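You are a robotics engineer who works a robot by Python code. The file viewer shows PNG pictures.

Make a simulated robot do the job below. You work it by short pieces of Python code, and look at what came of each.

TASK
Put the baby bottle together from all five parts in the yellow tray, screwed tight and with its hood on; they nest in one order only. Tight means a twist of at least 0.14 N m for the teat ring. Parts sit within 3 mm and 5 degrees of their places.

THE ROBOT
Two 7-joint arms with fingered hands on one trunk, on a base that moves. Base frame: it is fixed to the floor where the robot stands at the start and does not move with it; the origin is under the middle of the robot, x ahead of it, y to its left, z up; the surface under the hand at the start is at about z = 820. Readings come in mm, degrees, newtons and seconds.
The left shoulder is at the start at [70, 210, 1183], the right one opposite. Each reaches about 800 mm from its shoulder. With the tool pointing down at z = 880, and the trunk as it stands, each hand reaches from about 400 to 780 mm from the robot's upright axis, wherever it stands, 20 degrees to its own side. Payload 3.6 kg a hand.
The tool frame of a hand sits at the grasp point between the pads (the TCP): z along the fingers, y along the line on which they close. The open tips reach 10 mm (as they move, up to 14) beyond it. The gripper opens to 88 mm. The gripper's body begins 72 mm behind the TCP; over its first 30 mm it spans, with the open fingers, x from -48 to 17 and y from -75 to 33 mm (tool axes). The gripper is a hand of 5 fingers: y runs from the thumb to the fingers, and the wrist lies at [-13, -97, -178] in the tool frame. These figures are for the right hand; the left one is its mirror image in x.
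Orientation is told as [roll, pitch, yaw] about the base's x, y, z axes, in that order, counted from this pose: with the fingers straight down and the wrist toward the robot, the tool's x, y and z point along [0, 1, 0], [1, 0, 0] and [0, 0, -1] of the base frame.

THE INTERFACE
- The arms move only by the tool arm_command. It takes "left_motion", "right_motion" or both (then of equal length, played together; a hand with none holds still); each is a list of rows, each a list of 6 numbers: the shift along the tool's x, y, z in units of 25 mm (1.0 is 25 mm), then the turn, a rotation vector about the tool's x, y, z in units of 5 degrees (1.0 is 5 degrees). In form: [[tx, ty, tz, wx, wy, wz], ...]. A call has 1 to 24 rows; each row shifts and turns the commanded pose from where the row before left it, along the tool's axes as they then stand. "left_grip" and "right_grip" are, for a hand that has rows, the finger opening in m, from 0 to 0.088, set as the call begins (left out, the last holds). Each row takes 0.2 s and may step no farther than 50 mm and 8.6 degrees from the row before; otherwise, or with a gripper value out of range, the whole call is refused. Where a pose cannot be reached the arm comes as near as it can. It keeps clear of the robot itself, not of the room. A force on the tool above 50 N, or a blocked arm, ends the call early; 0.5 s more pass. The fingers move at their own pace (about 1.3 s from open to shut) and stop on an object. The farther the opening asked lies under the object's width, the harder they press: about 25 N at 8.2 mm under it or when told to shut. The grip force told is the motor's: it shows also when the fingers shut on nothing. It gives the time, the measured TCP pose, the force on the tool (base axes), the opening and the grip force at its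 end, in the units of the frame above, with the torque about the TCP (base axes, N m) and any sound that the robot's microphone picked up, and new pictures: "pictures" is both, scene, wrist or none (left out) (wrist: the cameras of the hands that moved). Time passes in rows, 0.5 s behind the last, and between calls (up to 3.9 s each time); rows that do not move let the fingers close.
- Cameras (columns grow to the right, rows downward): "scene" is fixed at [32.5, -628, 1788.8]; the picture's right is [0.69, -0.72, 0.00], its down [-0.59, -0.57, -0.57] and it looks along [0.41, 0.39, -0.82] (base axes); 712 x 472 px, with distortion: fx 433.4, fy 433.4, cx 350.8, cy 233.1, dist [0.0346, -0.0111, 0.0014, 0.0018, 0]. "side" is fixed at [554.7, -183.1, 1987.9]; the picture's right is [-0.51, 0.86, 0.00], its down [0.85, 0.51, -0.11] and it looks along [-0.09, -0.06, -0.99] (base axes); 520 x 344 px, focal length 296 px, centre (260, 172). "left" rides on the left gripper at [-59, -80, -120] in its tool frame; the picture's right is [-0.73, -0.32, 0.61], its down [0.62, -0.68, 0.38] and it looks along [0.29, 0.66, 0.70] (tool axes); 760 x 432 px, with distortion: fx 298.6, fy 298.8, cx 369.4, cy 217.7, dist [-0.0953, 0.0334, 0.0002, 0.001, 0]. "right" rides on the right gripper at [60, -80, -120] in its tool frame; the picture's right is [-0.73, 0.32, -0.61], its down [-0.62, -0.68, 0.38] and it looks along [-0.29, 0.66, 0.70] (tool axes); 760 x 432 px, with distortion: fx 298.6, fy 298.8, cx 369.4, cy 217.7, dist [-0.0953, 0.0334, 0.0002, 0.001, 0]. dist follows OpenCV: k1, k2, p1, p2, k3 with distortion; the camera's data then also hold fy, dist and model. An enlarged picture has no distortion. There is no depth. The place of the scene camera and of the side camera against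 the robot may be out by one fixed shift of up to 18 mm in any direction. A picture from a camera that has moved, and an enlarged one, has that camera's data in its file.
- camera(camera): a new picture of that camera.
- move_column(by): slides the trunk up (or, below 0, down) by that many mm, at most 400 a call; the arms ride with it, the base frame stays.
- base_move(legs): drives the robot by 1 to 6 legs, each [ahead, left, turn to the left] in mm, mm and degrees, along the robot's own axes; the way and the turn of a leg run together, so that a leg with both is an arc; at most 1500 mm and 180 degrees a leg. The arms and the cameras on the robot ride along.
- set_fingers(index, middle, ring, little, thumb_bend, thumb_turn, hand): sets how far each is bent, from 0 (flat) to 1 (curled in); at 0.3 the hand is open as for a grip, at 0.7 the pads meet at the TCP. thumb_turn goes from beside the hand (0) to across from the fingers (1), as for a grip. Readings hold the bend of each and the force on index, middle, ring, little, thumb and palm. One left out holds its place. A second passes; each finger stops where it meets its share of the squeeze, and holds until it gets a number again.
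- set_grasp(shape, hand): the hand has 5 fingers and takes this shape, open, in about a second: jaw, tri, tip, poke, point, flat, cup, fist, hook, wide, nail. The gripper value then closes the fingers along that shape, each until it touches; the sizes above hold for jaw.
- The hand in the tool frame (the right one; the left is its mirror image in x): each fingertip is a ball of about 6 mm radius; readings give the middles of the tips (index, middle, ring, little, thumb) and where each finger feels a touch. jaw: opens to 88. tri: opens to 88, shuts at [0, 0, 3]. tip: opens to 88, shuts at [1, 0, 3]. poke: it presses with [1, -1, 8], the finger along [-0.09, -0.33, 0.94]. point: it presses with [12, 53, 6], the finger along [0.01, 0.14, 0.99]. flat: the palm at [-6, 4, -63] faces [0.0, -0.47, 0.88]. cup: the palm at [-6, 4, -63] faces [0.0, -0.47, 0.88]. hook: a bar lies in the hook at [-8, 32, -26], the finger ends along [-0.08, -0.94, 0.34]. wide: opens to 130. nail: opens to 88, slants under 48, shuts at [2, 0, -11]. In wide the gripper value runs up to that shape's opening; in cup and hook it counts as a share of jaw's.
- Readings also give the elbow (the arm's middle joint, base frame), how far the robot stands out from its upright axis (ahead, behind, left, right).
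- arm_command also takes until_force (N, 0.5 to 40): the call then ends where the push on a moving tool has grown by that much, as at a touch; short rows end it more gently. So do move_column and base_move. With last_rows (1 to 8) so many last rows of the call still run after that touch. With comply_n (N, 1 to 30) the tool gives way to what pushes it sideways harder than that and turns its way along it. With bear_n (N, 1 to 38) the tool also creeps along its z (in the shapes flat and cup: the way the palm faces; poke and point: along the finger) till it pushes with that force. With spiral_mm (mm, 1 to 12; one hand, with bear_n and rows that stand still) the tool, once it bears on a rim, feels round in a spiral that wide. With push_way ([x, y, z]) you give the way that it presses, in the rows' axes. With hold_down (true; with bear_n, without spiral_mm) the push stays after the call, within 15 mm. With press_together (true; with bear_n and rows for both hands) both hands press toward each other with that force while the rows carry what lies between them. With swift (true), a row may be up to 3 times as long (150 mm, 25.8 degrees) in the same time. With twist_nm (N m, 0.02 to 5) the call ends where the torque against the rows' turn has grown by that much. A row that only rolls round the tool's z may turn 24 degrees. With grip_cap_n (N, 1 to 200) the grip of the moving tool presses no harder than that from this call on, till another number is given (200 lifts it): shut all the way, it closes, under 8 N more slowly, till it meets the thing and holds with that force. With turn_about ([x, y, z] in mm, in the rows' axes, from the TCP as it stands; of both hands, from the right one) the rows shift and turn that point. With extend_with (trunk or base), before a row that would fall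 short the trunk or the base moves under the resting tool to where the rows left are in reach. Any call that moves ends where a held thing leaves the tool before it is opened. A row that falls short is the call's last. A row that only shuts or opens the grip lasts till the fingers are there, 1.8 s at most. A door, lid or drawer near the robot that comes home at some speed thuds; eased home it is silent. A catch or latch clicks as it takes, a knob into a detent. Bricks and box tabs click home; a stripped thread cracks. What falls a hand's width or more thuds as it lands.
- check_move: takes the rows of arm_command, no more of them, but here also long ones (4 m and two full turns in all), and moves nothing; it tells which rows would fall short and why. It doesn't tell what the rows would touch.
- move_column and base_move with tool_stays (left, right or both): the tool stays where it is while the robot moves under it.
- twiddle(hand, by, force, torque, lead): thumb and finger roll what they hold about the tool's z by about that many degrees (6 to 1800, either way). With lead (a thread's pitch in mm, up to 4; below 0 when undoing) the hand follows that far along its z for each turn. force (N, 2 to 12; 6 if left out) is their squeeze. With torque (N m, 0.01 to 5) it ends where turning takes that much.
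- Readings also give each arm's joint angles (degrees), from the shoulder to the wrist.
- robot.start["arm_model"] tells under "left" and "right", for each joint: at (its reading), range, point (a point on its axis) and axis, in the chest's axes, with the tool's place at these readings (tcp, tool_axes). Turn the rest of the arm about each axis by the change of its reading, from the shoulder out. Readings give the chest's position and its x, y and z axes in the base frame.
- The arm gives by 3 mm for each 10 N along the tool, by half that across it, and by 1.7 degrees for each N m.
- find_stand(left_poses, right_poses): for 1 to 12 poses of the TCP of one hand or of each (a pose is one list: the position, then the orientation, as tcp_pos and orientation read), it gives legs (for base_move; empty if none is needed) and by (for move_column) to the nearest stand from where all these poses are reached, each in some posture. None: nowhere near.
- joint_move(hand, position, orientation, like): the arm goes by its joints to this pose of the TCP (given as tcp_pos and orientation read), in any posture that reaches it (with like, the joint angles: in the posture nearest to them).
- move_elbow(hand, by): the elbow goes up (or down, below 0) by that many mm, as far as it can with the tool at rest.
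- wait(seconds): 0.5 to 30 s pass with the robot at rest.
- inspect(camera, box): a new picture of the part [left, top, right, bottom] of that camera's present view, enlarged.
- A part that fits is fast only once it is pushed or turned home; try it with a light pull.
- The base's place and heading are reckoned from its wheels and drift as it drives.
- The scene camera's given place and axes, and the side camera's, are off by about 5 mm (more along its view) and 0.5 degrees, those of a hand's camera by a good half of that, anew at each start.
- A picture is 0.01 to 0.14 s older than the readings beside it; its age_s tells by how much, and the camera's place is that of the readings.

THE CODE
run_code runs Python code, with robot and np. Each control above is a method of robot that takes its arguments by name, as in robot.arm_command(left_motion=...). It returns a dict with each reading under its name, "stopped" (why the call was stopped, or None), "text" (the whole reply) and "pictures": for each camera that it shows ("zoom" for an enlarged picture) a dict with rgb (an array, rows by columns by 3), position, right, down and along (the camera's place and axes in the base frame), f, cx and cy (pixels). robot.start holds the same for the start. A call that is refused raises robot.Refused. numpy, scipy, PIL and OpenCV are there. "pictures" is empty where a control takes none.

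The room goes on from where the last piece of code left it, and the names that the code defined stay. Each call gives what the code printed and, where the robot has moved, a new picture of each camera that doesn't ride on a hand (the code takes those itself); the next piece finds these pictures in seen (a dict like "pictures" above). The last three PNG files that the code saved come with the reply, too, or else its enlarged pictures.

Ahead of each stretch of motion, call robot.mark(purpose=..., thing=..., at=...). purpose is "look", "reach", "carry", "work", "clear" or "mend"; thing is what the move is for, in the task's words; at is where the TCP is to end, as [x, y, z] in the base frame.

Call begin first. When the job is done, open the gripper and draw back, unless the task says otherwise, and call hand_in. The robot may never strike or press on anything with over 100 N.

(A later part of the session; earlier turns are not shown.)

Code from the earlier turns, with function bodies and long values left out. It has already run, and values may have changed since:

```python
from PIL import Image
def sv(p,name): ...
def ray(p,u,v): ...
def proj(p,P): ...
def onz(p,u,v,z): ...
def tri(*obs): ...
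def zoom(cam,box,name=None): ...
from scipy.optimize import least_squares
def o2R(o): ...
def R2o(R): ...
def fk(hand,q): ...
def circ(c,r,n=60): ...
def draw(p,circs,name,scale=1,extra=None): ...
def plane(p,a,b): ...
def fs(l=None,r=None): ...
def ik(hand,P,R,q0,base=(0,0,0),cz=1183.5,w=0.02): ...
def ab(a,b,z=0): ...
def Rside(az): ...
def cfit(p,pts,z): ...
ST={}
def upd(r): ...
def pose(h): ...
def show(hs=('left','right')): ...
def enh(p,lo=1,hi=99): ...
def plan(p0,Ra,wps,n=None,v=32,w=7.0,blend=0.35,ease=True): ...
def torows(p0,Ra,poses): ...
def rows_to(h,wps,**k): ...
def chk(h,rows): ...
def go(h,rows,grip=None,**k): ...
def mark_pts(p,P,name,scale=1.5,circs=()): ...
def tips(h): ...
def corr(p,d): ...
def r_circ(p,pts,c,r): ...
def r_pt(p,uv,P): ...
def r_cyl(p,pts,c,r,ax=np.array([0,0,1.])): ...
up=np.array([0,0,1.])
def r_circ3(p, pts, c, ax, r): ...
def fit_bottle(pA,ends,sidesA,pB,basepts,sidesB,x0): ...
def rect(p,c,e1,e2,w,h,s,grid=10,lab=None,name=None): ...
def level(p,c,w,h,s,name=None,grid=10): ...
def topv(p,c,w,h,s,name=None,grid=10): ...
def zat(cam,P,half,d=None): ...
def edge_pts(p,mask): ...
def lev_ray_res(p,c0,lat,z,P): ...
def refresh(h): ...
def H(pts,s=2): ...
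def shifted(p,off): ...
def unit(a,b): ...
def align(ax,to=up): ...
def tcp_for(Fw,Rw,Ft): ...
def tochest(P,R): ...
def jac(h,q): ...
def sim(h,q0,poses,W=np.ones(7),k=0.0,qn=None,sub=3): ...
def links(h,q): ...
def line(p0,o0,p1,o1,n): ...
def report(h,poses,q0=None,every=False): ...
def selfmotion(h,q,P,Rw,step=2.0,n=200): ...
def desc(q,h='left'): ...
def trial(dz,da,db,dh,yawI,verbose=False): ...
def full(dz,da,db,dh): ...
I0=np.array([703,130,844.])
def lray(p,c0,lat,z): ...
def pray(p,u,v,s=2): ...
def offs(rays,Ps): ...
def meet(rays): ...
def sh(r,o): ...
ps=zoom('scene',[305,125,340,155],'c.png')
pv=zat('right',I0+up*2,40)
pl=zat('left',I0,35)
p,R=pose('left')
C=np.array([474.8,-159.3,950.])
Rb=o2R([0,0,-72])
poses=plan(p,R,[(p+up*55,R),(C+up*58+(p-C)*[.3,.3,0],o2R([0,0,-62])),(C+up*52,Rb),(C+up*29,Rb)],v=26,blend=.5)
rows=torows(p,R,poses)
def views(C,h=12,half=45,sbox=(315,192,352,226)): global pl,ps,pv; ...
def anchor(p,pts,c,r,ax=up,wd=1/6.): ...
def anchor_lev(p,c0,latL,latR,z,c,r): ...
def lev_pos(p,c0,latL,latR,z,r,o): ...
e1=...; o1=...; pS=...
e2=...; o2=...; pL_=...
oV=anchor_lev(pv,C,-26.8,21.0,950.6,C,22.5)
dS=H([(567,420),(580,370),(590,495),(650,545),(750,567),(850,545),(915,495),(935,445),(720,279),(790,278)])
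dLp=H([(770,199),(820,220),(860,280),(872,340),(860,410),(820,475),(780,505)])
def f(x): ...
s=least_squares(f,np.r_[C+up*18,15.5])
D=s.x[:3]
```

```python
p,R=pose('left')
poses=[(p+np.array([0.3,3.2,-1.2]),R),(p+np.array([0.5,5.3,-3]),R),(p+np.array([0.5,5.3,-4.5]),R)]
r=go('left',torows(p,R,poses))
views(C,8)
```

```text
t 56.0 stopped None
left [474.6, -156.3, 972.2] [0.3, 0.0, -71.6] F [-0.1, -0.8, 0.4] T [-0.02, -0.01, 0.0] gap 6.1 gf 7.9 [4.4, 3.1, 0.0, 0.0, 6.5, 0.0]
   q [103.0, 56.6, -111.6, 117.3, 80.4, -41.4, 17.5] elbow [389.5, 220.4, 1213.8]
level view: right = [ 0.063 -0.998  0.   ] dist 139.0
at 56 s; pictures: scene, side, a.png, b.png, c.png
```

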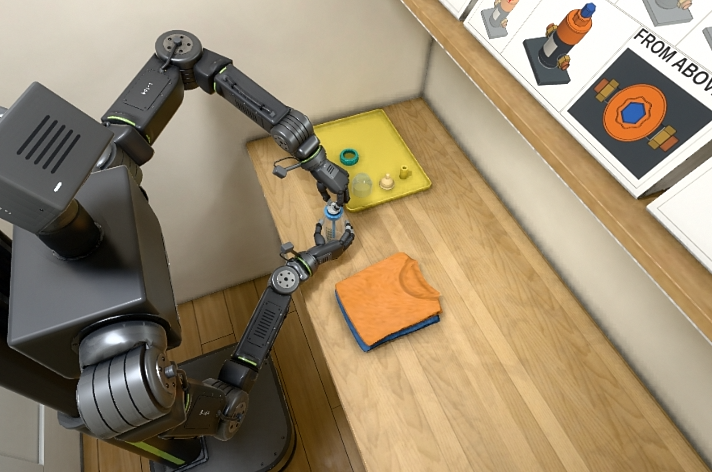

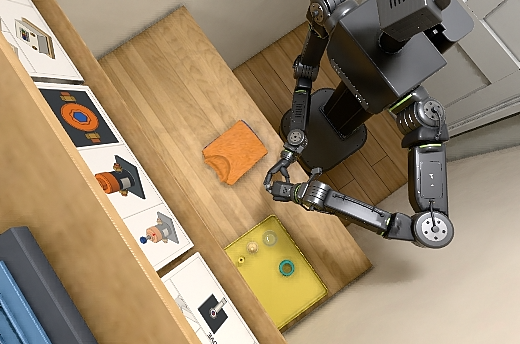

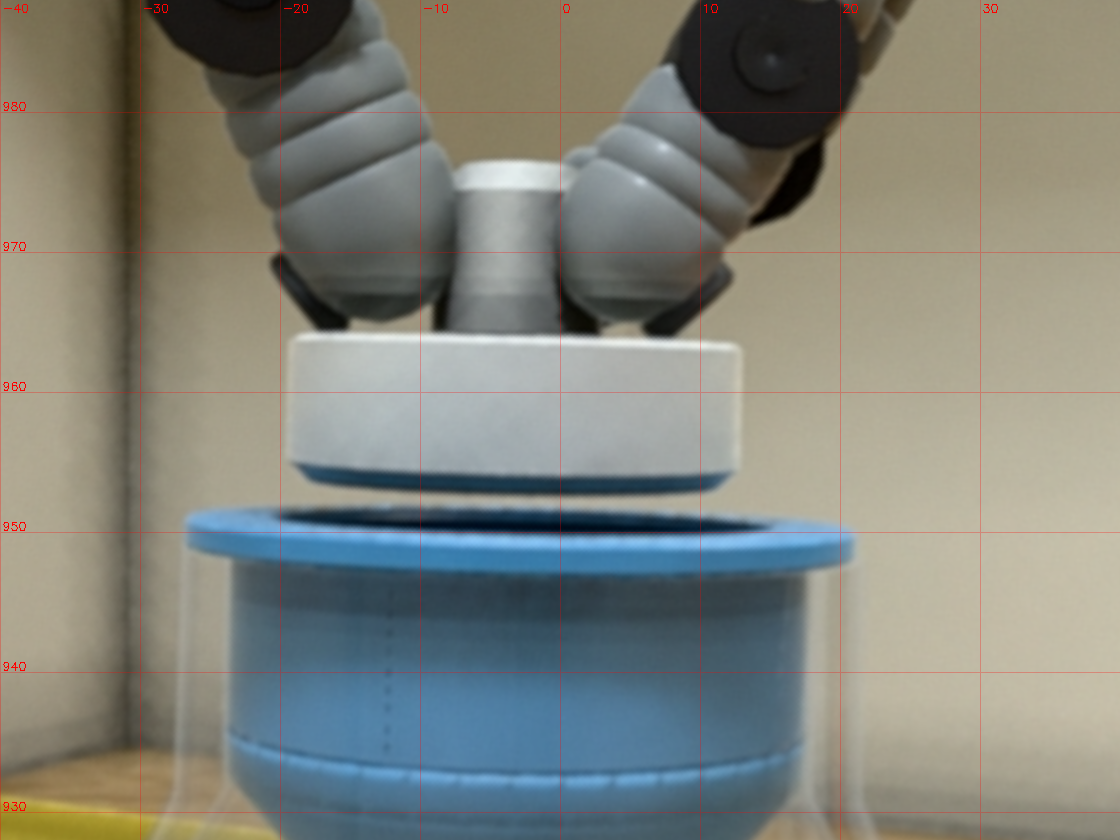

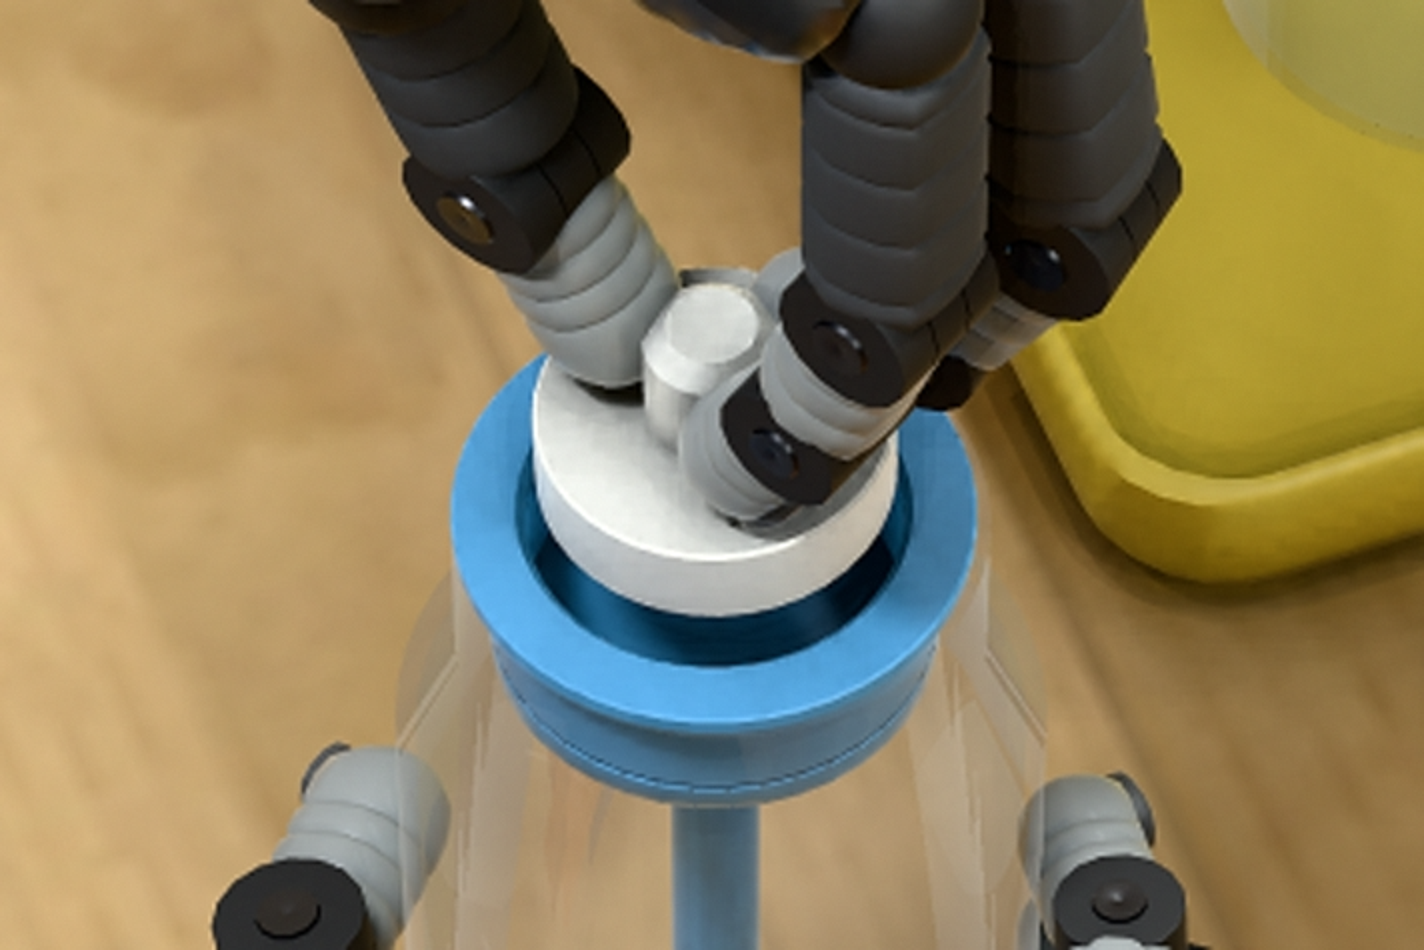

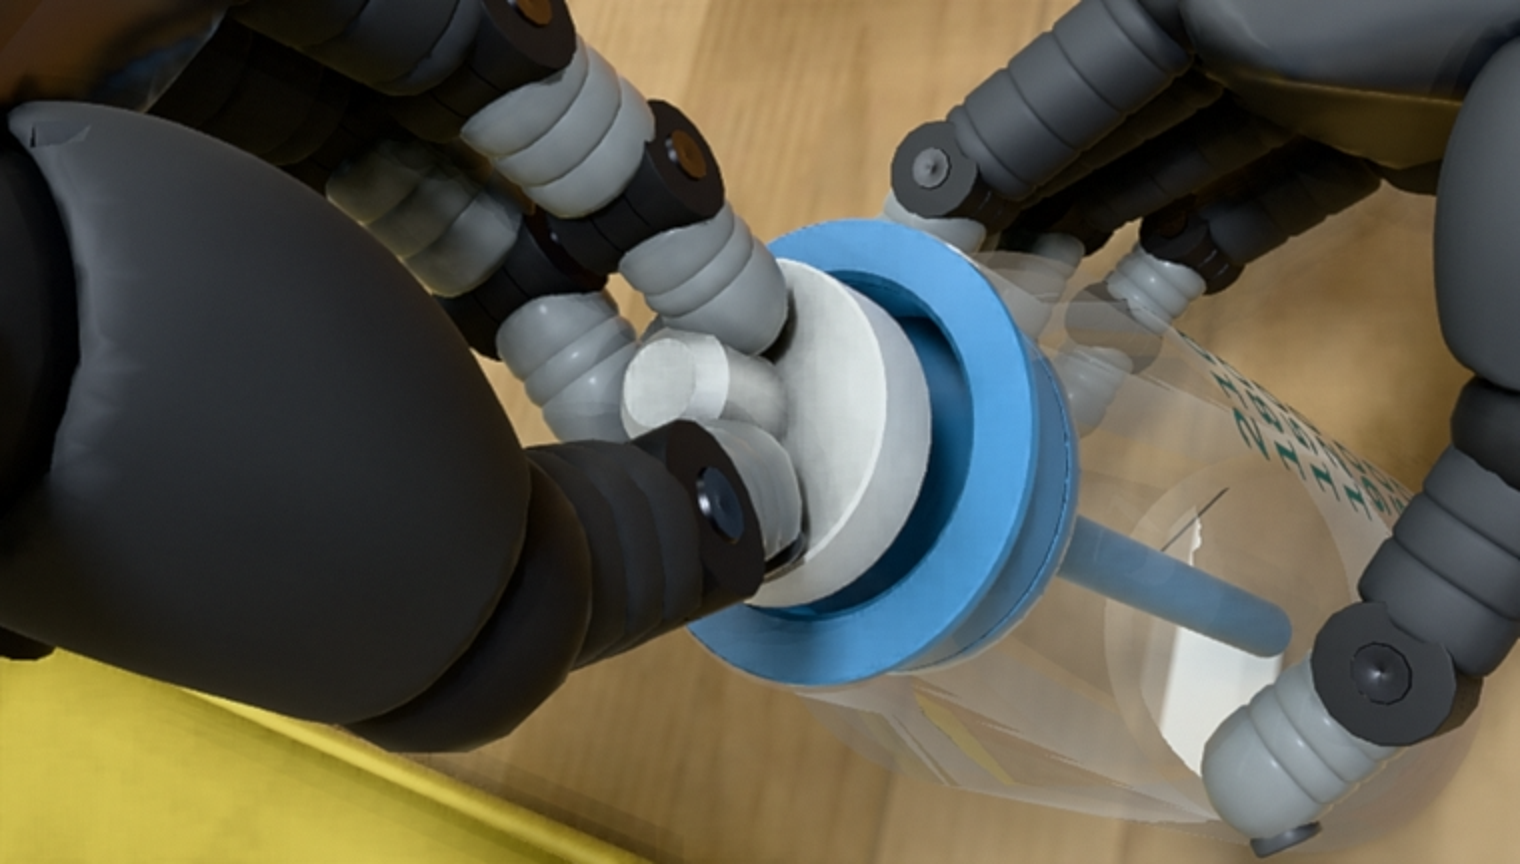

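```python
p,R=pose('left')
poses=[(p+np.array([-0.5,-0.2,-2.0*i]),R) for i in range(1,12)]
r=go('left',torows(p,R,poses),until_force=4); print(ST['left_fingertips'],ST.get('left_touch'))
views(C,4)
```

```text
t 58.8 stopped stopped in row 11 (left hand): the force on the tool changed by as much as was asked; the commanded pose now lies on the row's line, as far along as the tool got
left [473.1, -156.3, 956.4] [0.2, 0.1, -71.6] F [-0.2, 0.2, 0.9] T [0.04, 0.0, 0.0] gap 6.1 gf 8.4 [4.8, 3.2, 0.1, 0.0, 7.8, 0.0]
   q [100.6, 56.2, -112.0, 116.8, 77.6, -40.0, 18.6] elbow [391.3, 217.8, 1210.1]
[[-7.3, 7.6, 2.7], [7.8, 6.9, 3.4], [21.1, -3.8, -54.8], [31.6, -5.1, -59.4], [0.0, -9.0, 2.1]] [[-4.8, 4.2, 2.6], [5.4, 3.7, 2.6], None, None, [-0.8, -5.6, 3.4]]
level view: right = [ 0.064 -0.998  0.   ] dist 139.0
at 59 s; pictures: scene, side, a.png, b.png, c.png
```

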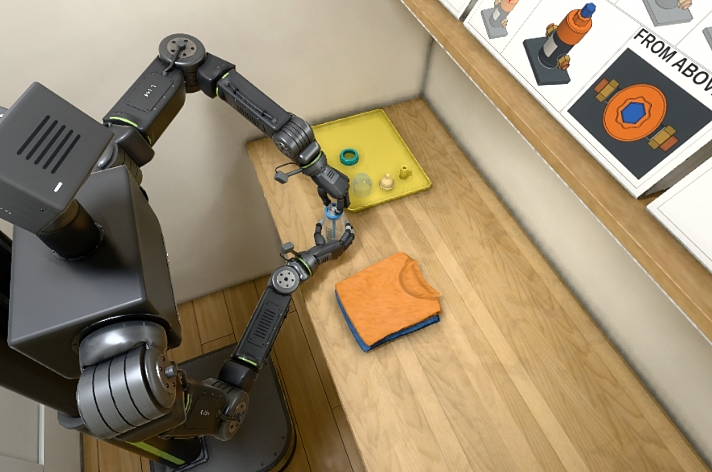

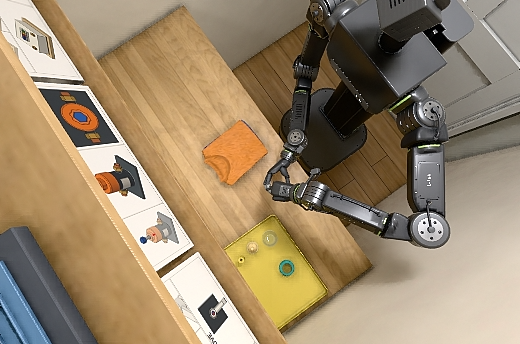

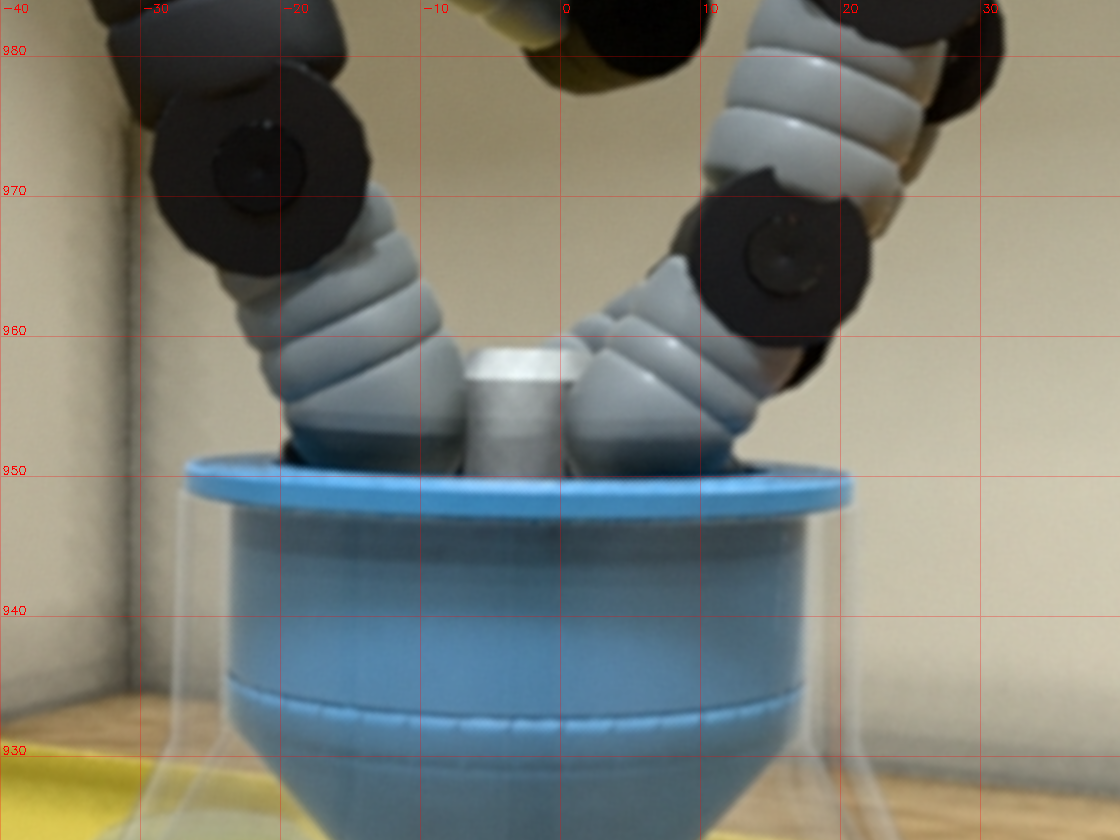

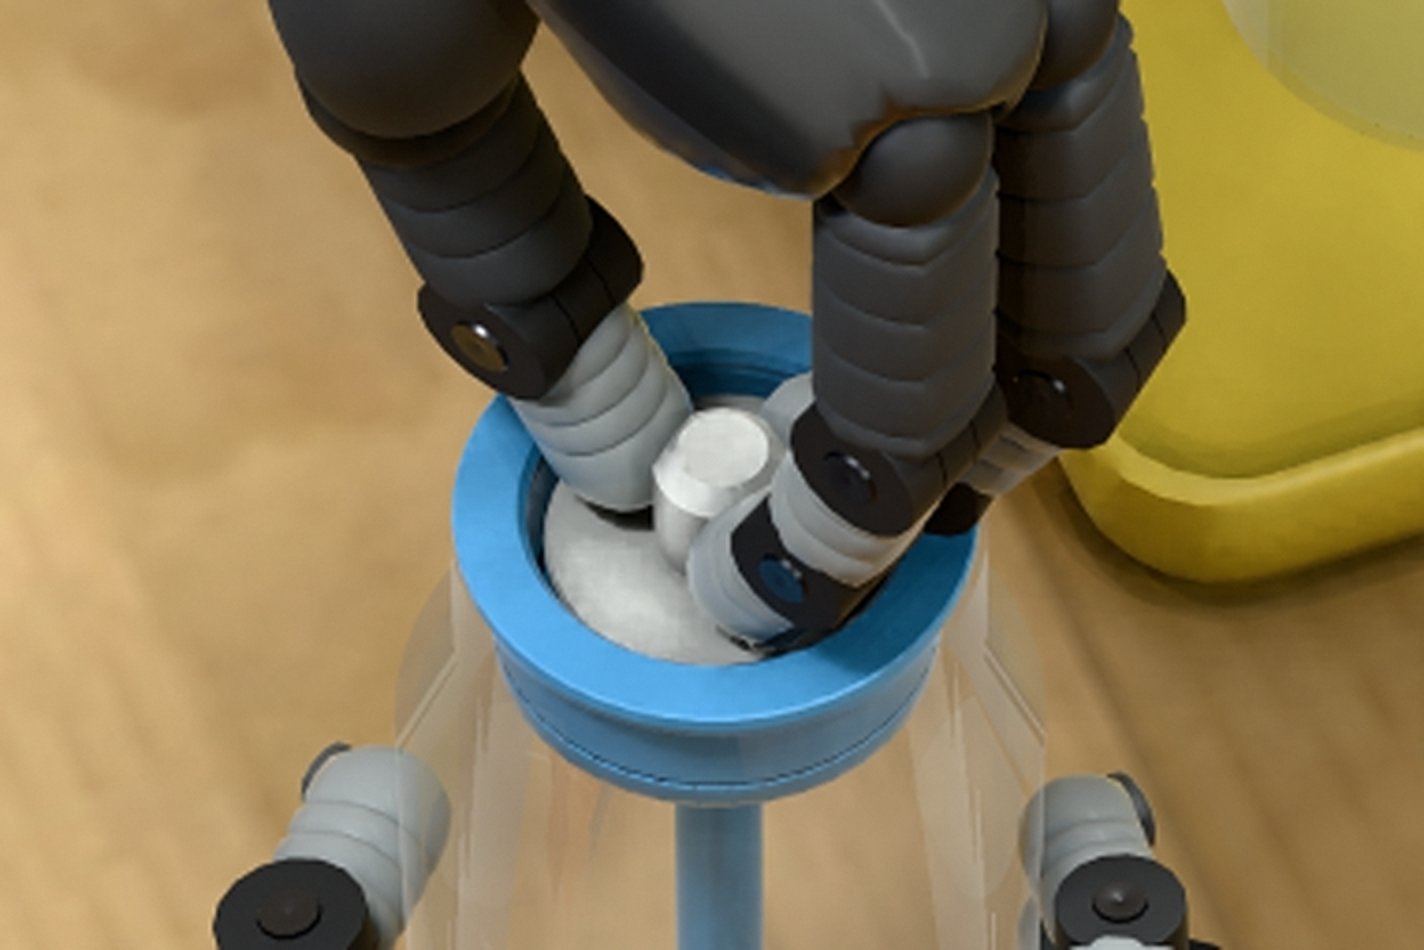

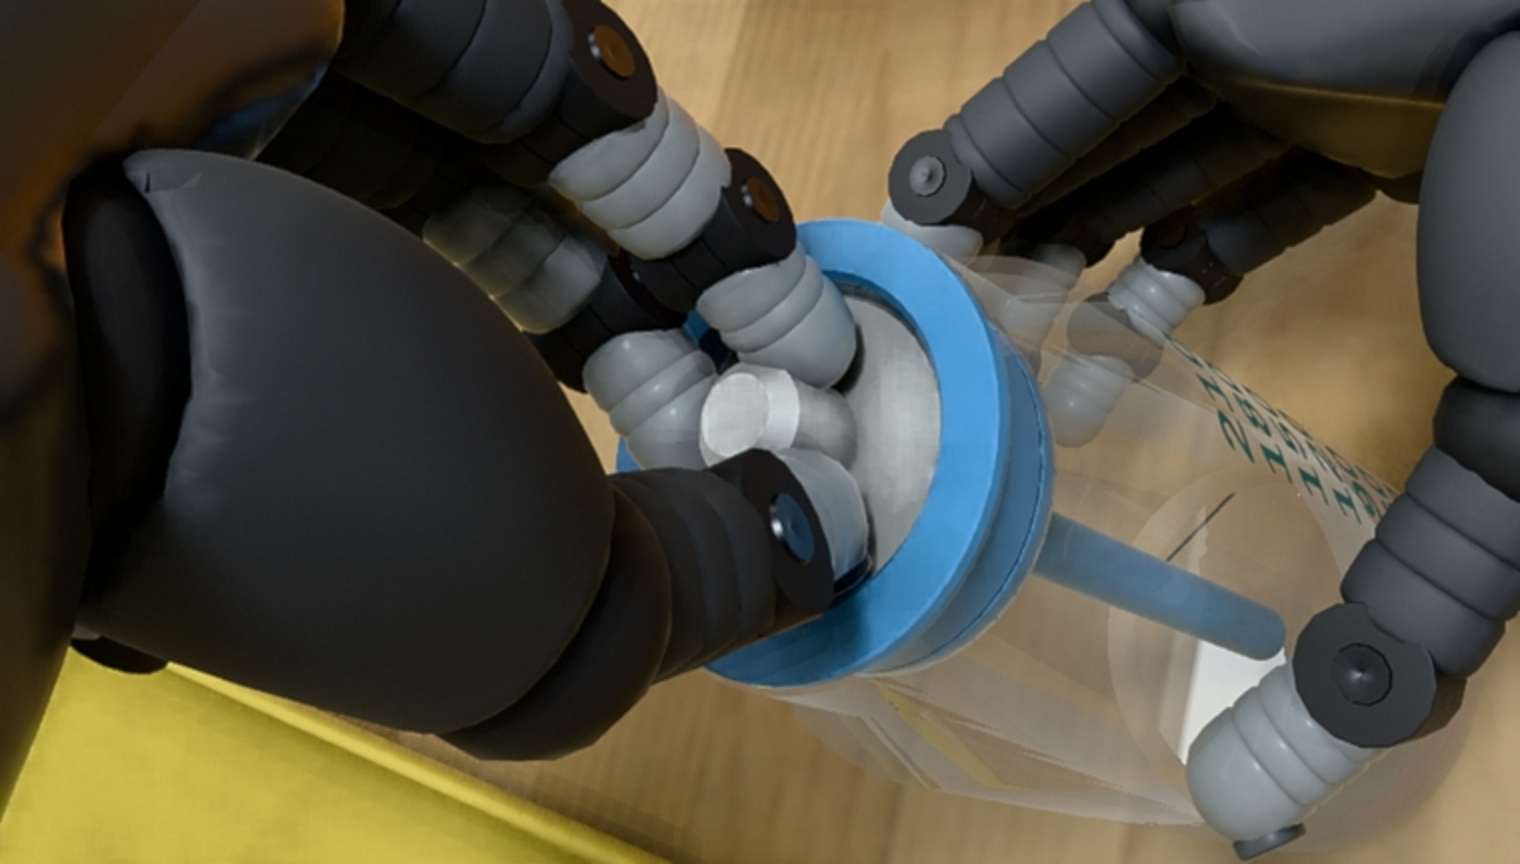

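```python
p,R=pose('left')
robot.mark(purpose='clear',thing='grey vent insert',at=(p+up*24).tolist())
r=go('left',torows(p,R,[(p+up*z,R) for z in (0.5,2.5,7,15,24)]),grip=0.015); print(ST['left_fingertips'])
views(C,4)
```

```text
t 61.2 stopped None
left [474.6, -156.8, 978.7] [0.3, 0.0, -71.6] F [0.4, 0.3, 0.0] T [0.02, -0.03, 0.02] gap 12.2 gf 0.2 [0.1, 0.0, 0.0, 0.1, 0.0, 0.0]
   q [103.0, 56.8, -110.2, 117.6, 81.0, -42.7, 17.4] elbow [388.6, 219.0, 1213.2]
[[-8.2, 13.2, 3.8], [7.2, 13.6, 2.8], [20.9, -5.8, -47.0], [30.4, -7.3, -52.7], [0.0, -13.5, 3.1]]
level view: right = [ 0.064 -0.998  0.   ] dist 139.0
at 61 s; pictures: scene, side, a.png, b.png, c.png
```

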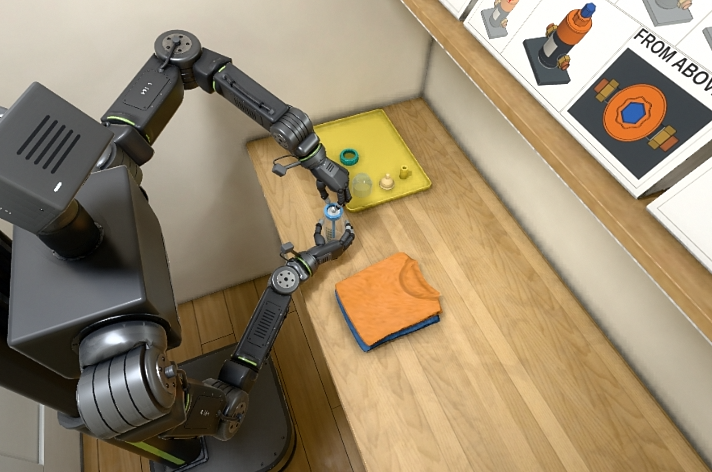

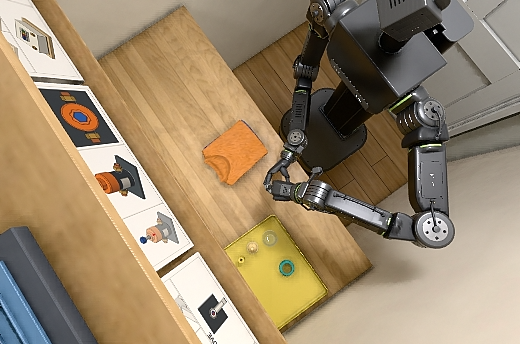

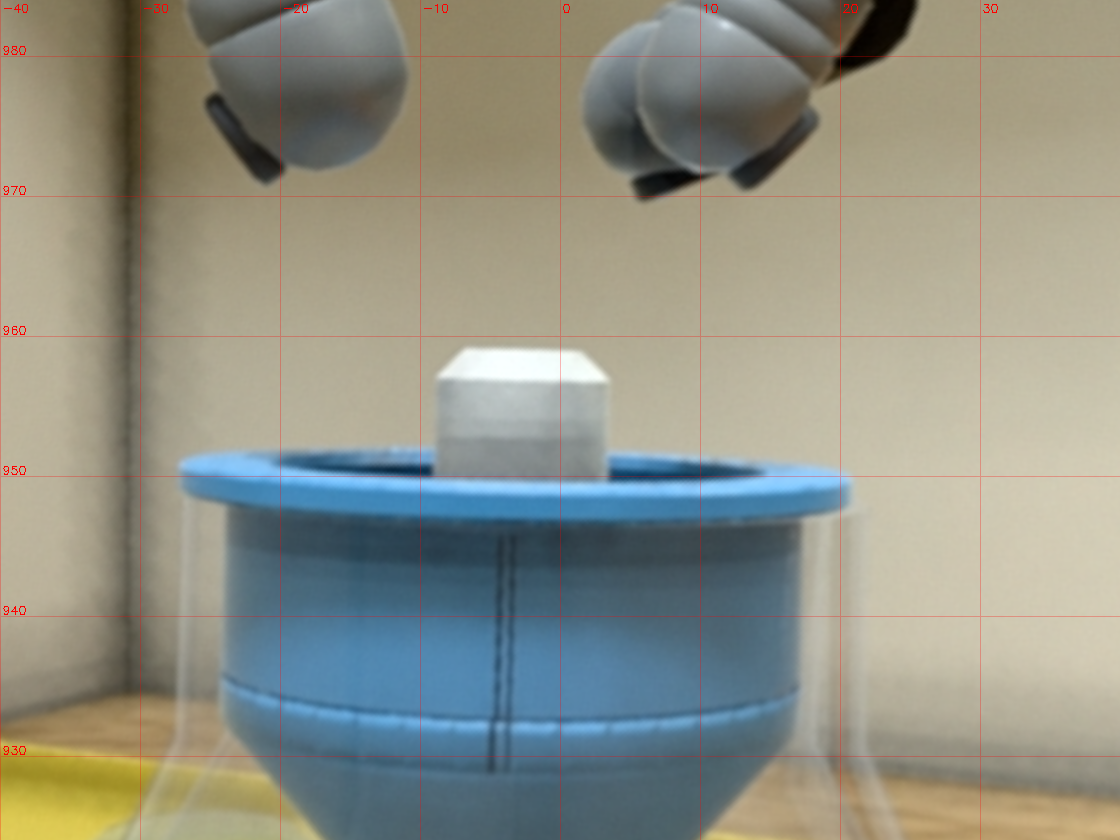

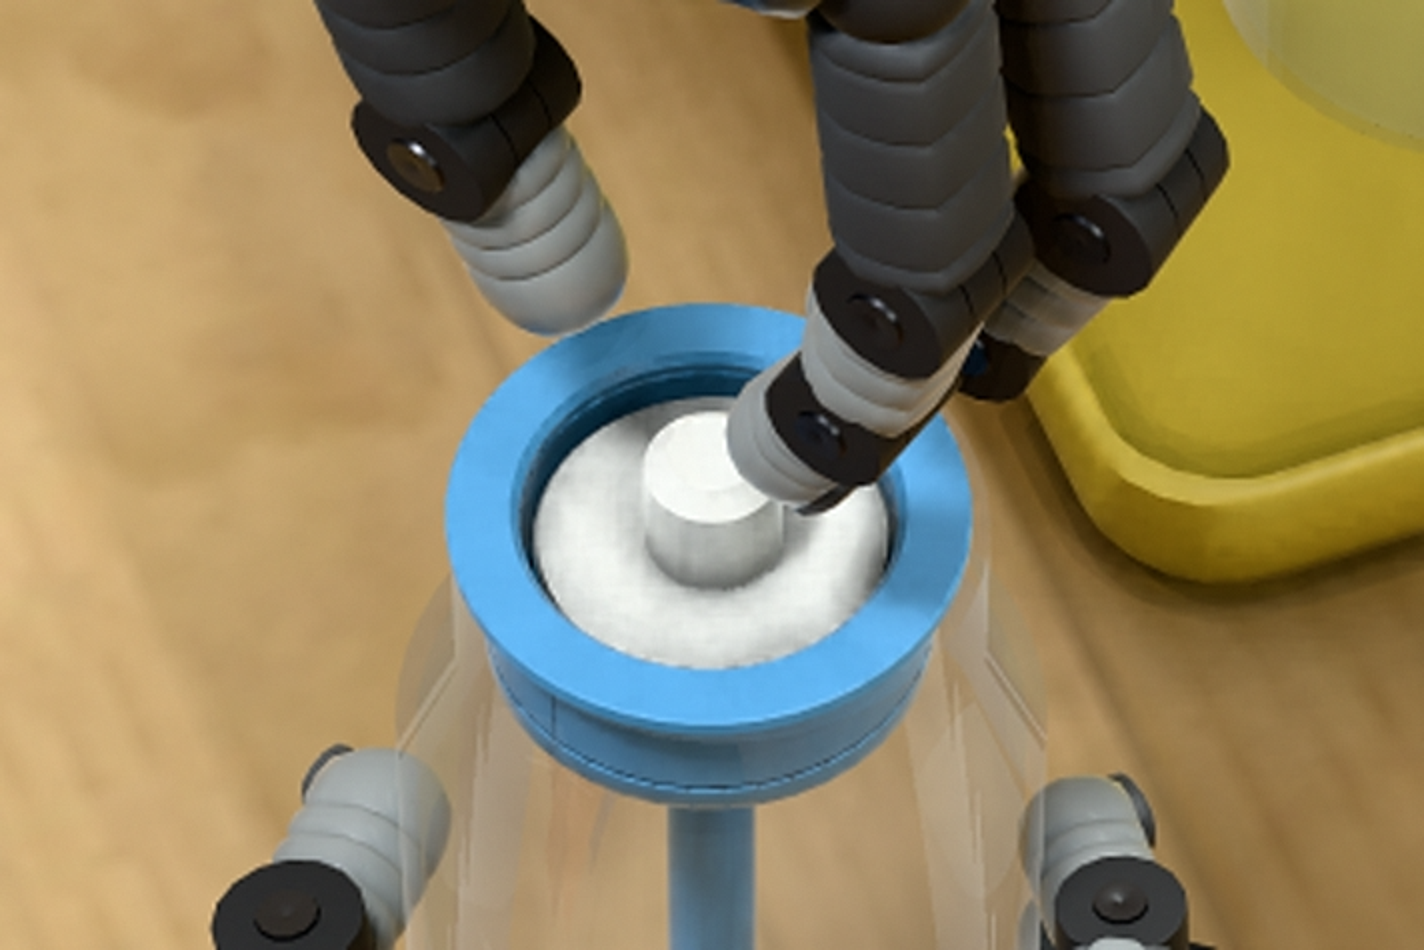

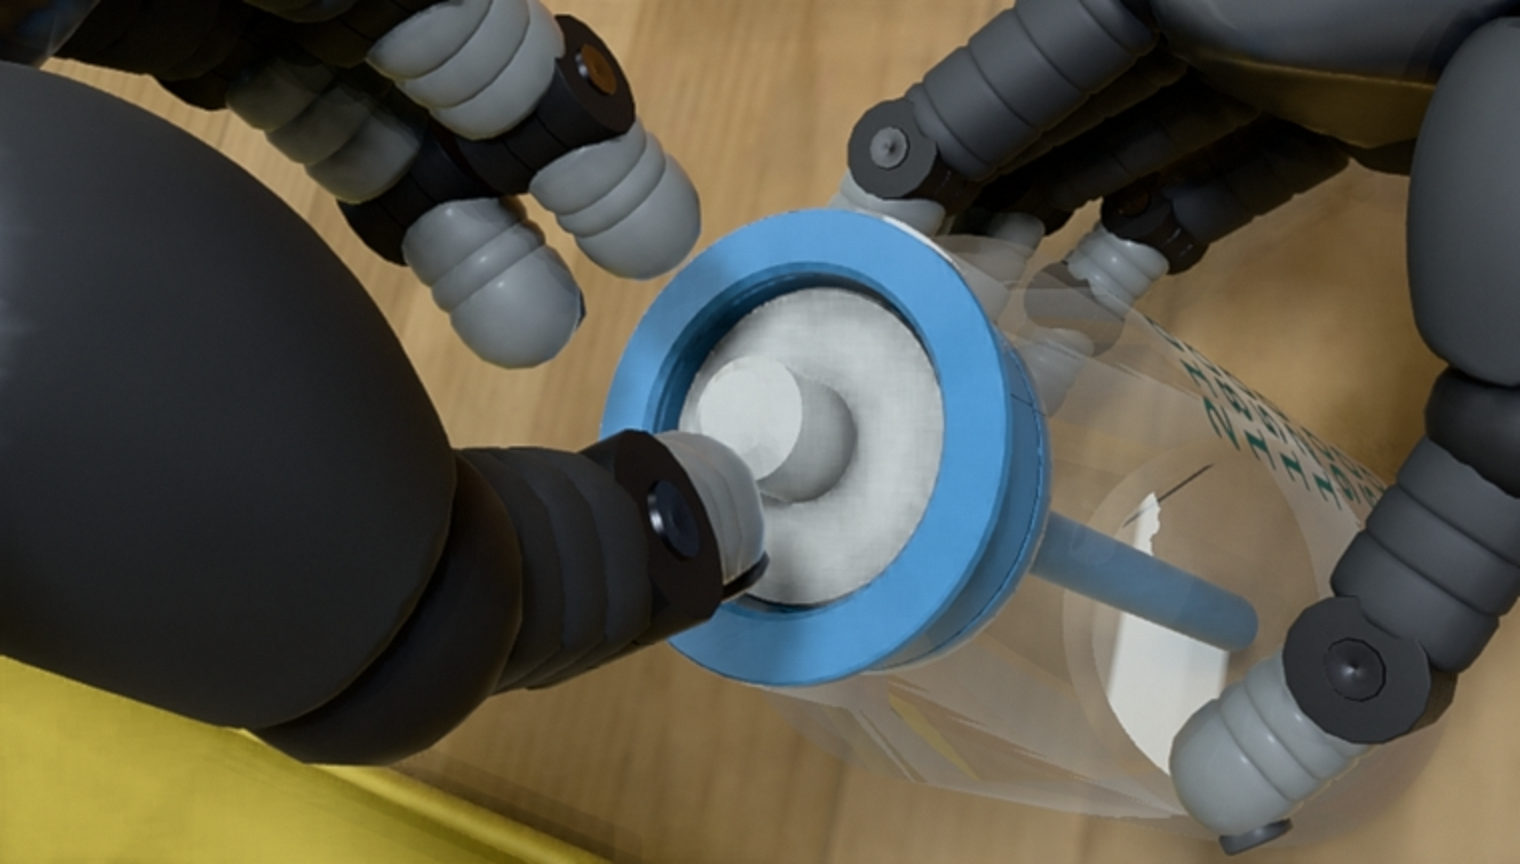

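```python
p,R=pose('left'); Tt=np.array([711,-129,864.]); Rt=o2R([0,0,-55])
poses=plan(p,R,[(np.r_[p[:2]*.7+Tt[:2]*.3,985],o2R([0,0,-66])),(Tt+up*75+(p-Tt)*[.08,.08,0],Rt),(Tt+up*27,Rt)],v=26,blend=.5); report('left',poses)
rows=torows(p,R,poses); chk('left',rows)
robot.mark(purpose='reach',thing='teat',at=Tt.tolist())
r=go('left',rows,grip=0.026); print(ST['left_fingertips']); print(tips('left').round(1))
pv=zat('right',Tt+up*5,50); level(pv,Tt+up*2,80,80,11,'a.png')
ps=zoom('scene',[367,155,412,195]); Image.fromarray(ps['rgb']).resize((1424,950),Image.BICUBIC).save('b.png')
pl=zat('left',Tt,45); Image.fromarray(pl['rgb']).resize((1520,864),Image.BICUBIC).save('c.png')
```

```text
elbow max b 360.0 wrist max b 234.0 elbow end z 1141.0 min margin [ 67.  58.  37.  29.  54.  39. 146.] q end [  82.   35. -100.   48.  110.  -41.  -26.]
13 rows, max step 25.1 2.0
every row is in reach
left fingertips at the last pose, as now bent (base frame): [[711.0, -144.0, 888.0], [724.0, -136.0, 889.0], [724.0, -112.0, 939.0], [732.0, -106.0, 945.0], [703.0, -117.0, 889.0]]
t 64.5 stopped None
left [710.6, -130.3, 891.4] [0.2, 0.0, -55.1] F [-0.2, -0.8, 0.6] T [0.01, 0.0, 0.01] gap 24.0 gf 0.0 [0.0, 0.0, 0.1, 0.1, 0.0, 0.0]
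   q [81.8, 35.5, -98.7, 49.7, 109.0, -40.6, -25.5] elbow [424.9, 108.4, 1147.0]
[[-6.9, 18.8, 3.9], [6.9, 19.8, 3.4], [20.9, -5.8, -47.0], [31.1, -6.8, -51.4], [-0.6, -19.9, 3.3]]
[[ 715.7 -149.7  887.5]
 [ 727.6 -142.6  888. ]
 [ 724.3 -113.7  938.5]
 [ 732.1 -107.   942.9]
 [ 698.7 -114.3  888.1]]
level view: right = [ 0.104 -0.995  0.   ] dist 388.0
at 64 s; pictures: scene, side, a.png, b.png, c.png
```

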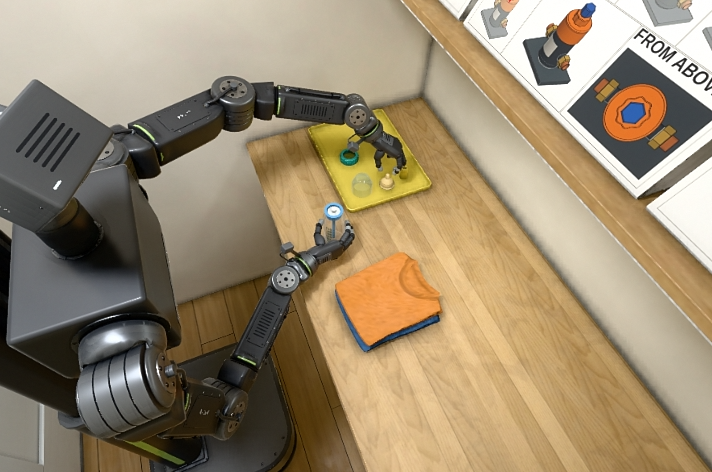

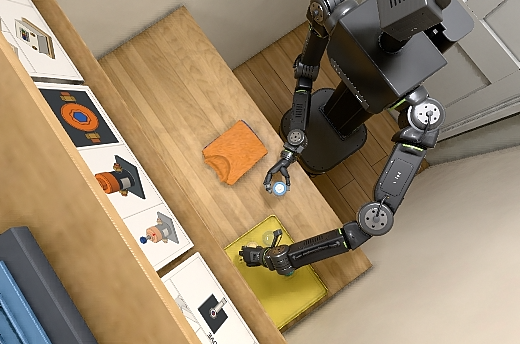

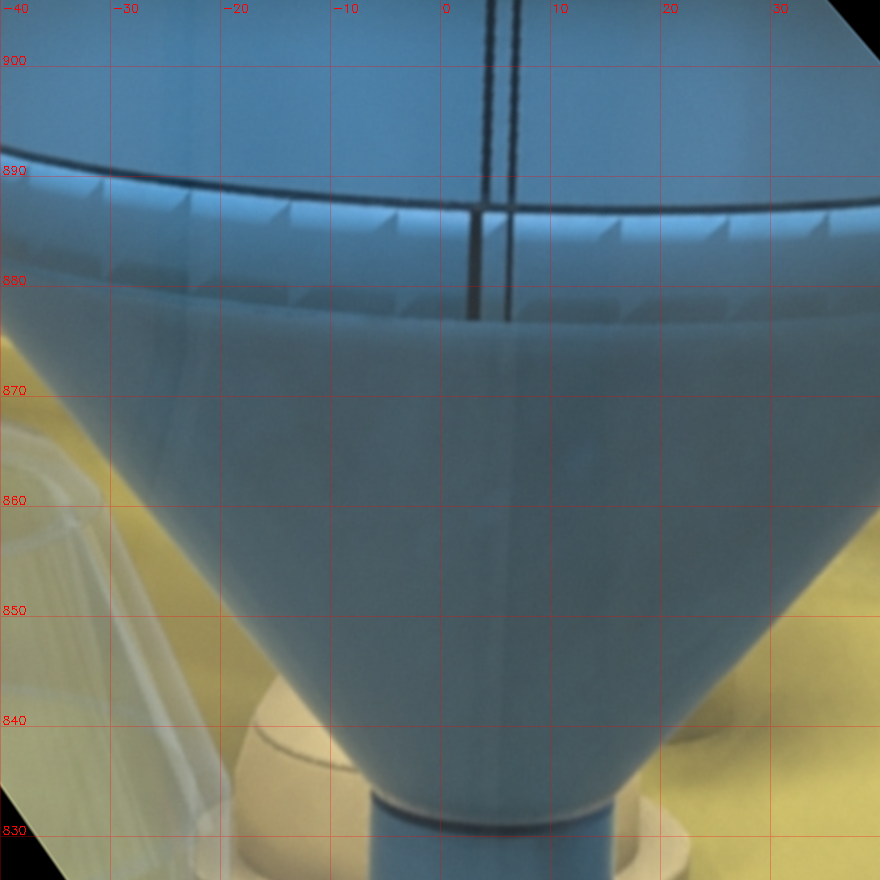

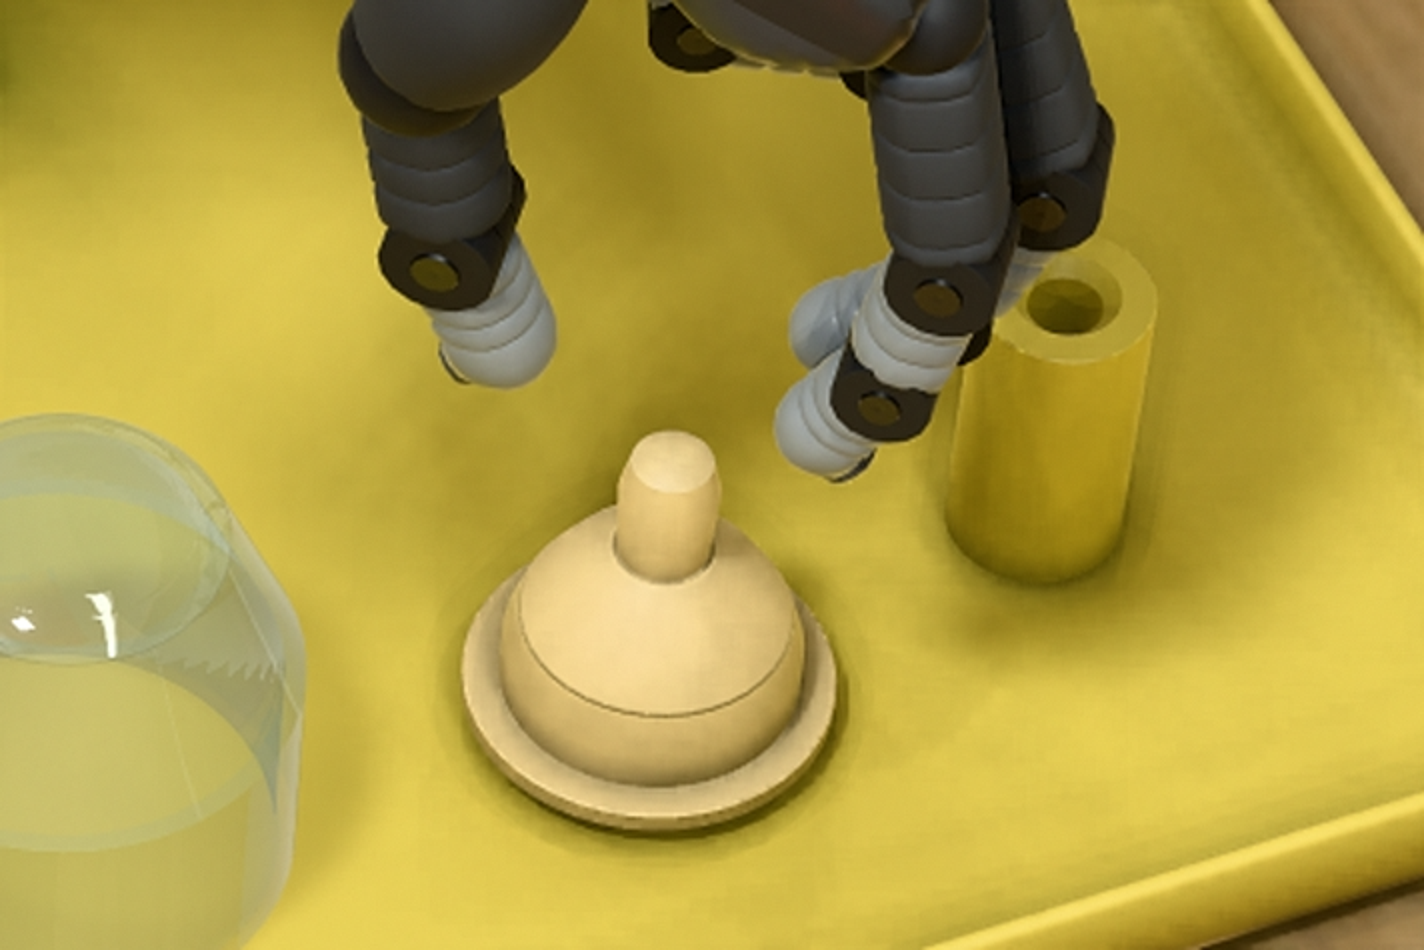

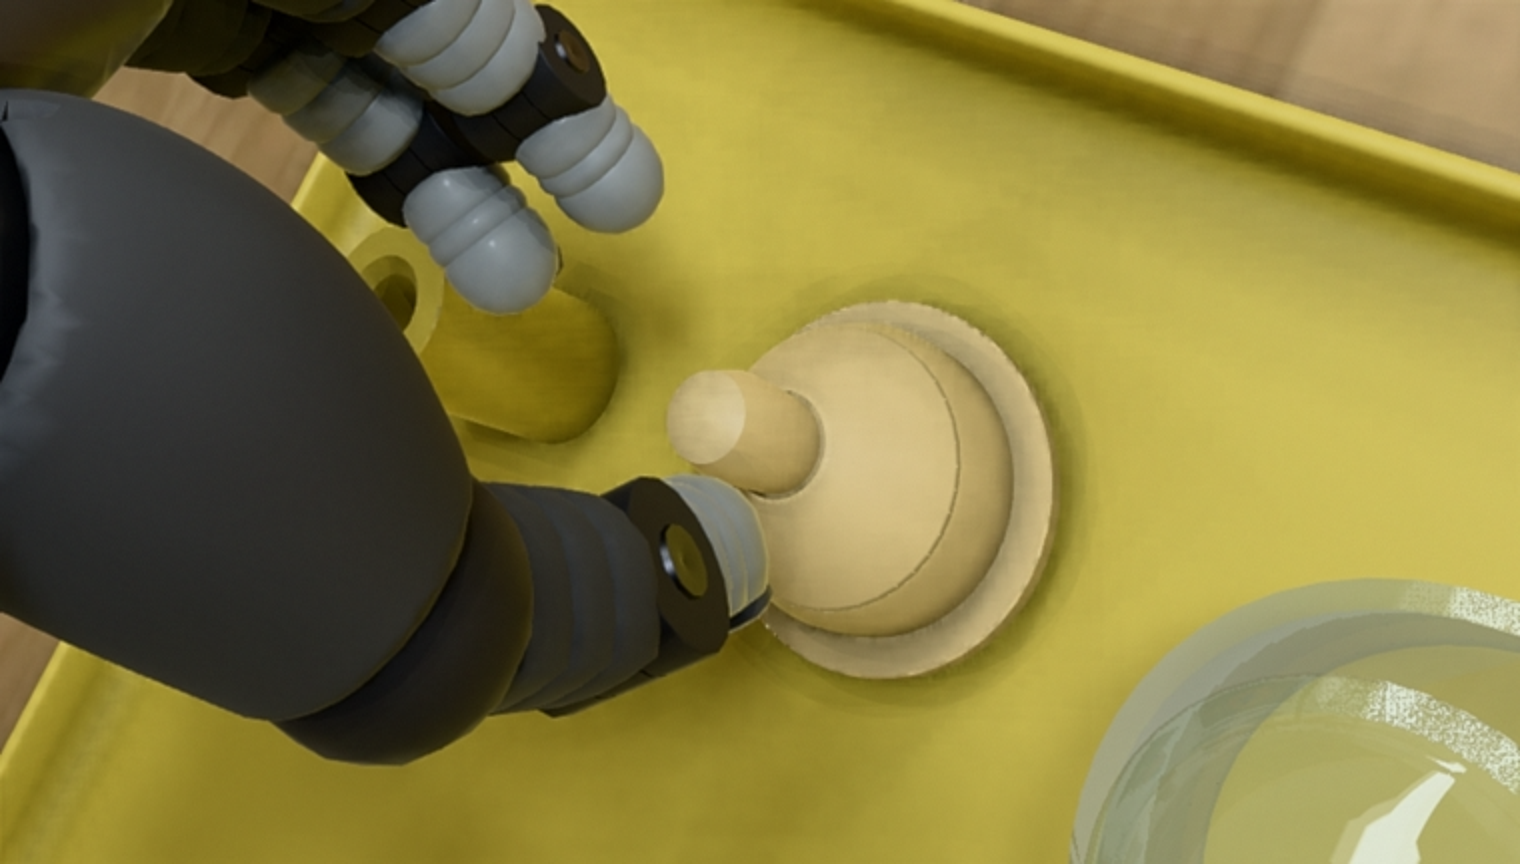

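```python
T=tips('left')
oL=offs([pray(pl,611,180),pray(pl,504,260)],T[:2])
oSs=offs([pray(ps,823,428),pray(ps,836,321),pray(ps,502,336)],T[[0,1,4]])
print(oL.round(1),oSs.round(1))
print('tip',meet([sh(pray(pl,706,417),oL),sh(pray(ps,673,462),oSs)]))
print('flange',cfit(shifted(pl,oL),H([(890,300),(970,325),(1030,400),(1049,480),(1030,575),(965,650),(885,678),(810,660),(820,320)]),829.5),cfit(shifted(ps,oSs),H([(461,670),(480,605),(490,745),(560,797),(650,818),(745,797),(815,738),(836,670),(815,610)]),829.5))
```

```text
[-0.6 -0.7 -0.3] [-0.2 -6.9 -4. ]
tip (array([ 714.1, -130.4,  867.2]), [0.5, 0.5])
flange (array([ 715. , -130.5,   22.2]), 0.13) (array([ 713. , -130.3,   23.1]), 0.26)
at 64 s; pictures: none, as the robot has not moved
```

```python
p,R=pose('left')
Gt=np.array([714,-130.4,863.])-0.3*R[:,1]
robot.mark(purpose='reach',thing='teat',at=Gt.tolist())
poses=plan(p,R,[(Gt+up*15,Rt),(Gt,Rt)],n=5)
r=go('left',torows(p,R,poses))
pl0=zat('left',Tt,40)
r=go('left',[[0]*6]*5,grip=0.0,grip_cap_n=8); print(ST['left_fingertips'],ST.get('left_touch'))
ps=zoom('scene',[369,160,408,195],'a.png')
pl=zat('left',Tt,40); Image.fromarray(np.vstack([pl0['rgb'],pl['rgb']])).save('b.png')
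```

```text
t 66.1 stopped None
left [713.5, -129.5, 864.0] [0.1, 0.0, -55.1] F [-0.3, -0.2, 0.4] T [0.01, 0.0, -0.03] gap 24.0 gf 0.1 [0.0, 0.0, 0.0, 0.0, 0.0, 0.0]
   q [77.6, 32.5, -95.9, 43.4, 110.6, -39.9, -30.8] elbow [419.5, 92.3, 1124.7]
t 68.3 stopped None
left [713.4, -129.4, 864.0] [0.1, 0.0, -55.1] F [-0.9, 0.1, -0.7] T [0.0, -0.01, -0.02] gap 2.2 gf 7.9 [4.0, 5.4, 0.0, 0.0, 7.4, 0.0]
   q [77.6, 32.5, -95.9, 43.3, 110.6, -39.9, -30.8] elbow [419.5, 92.3, 1124.7]
[[-8.3, 5.0, 3.4], [8.3, 8.5, 2.8], [21.2, -6.1, -53.1], [30.1, -6.7, -57.9], [-0.1, -6.6, 1.3]] [[-5.3, 3.1, 3.1], [4.9, 6.4, 2.6], None, None, [-0.4, -3.2, 2.2]]
at 68 s; pictures: scene, side, a.png, b.png
```

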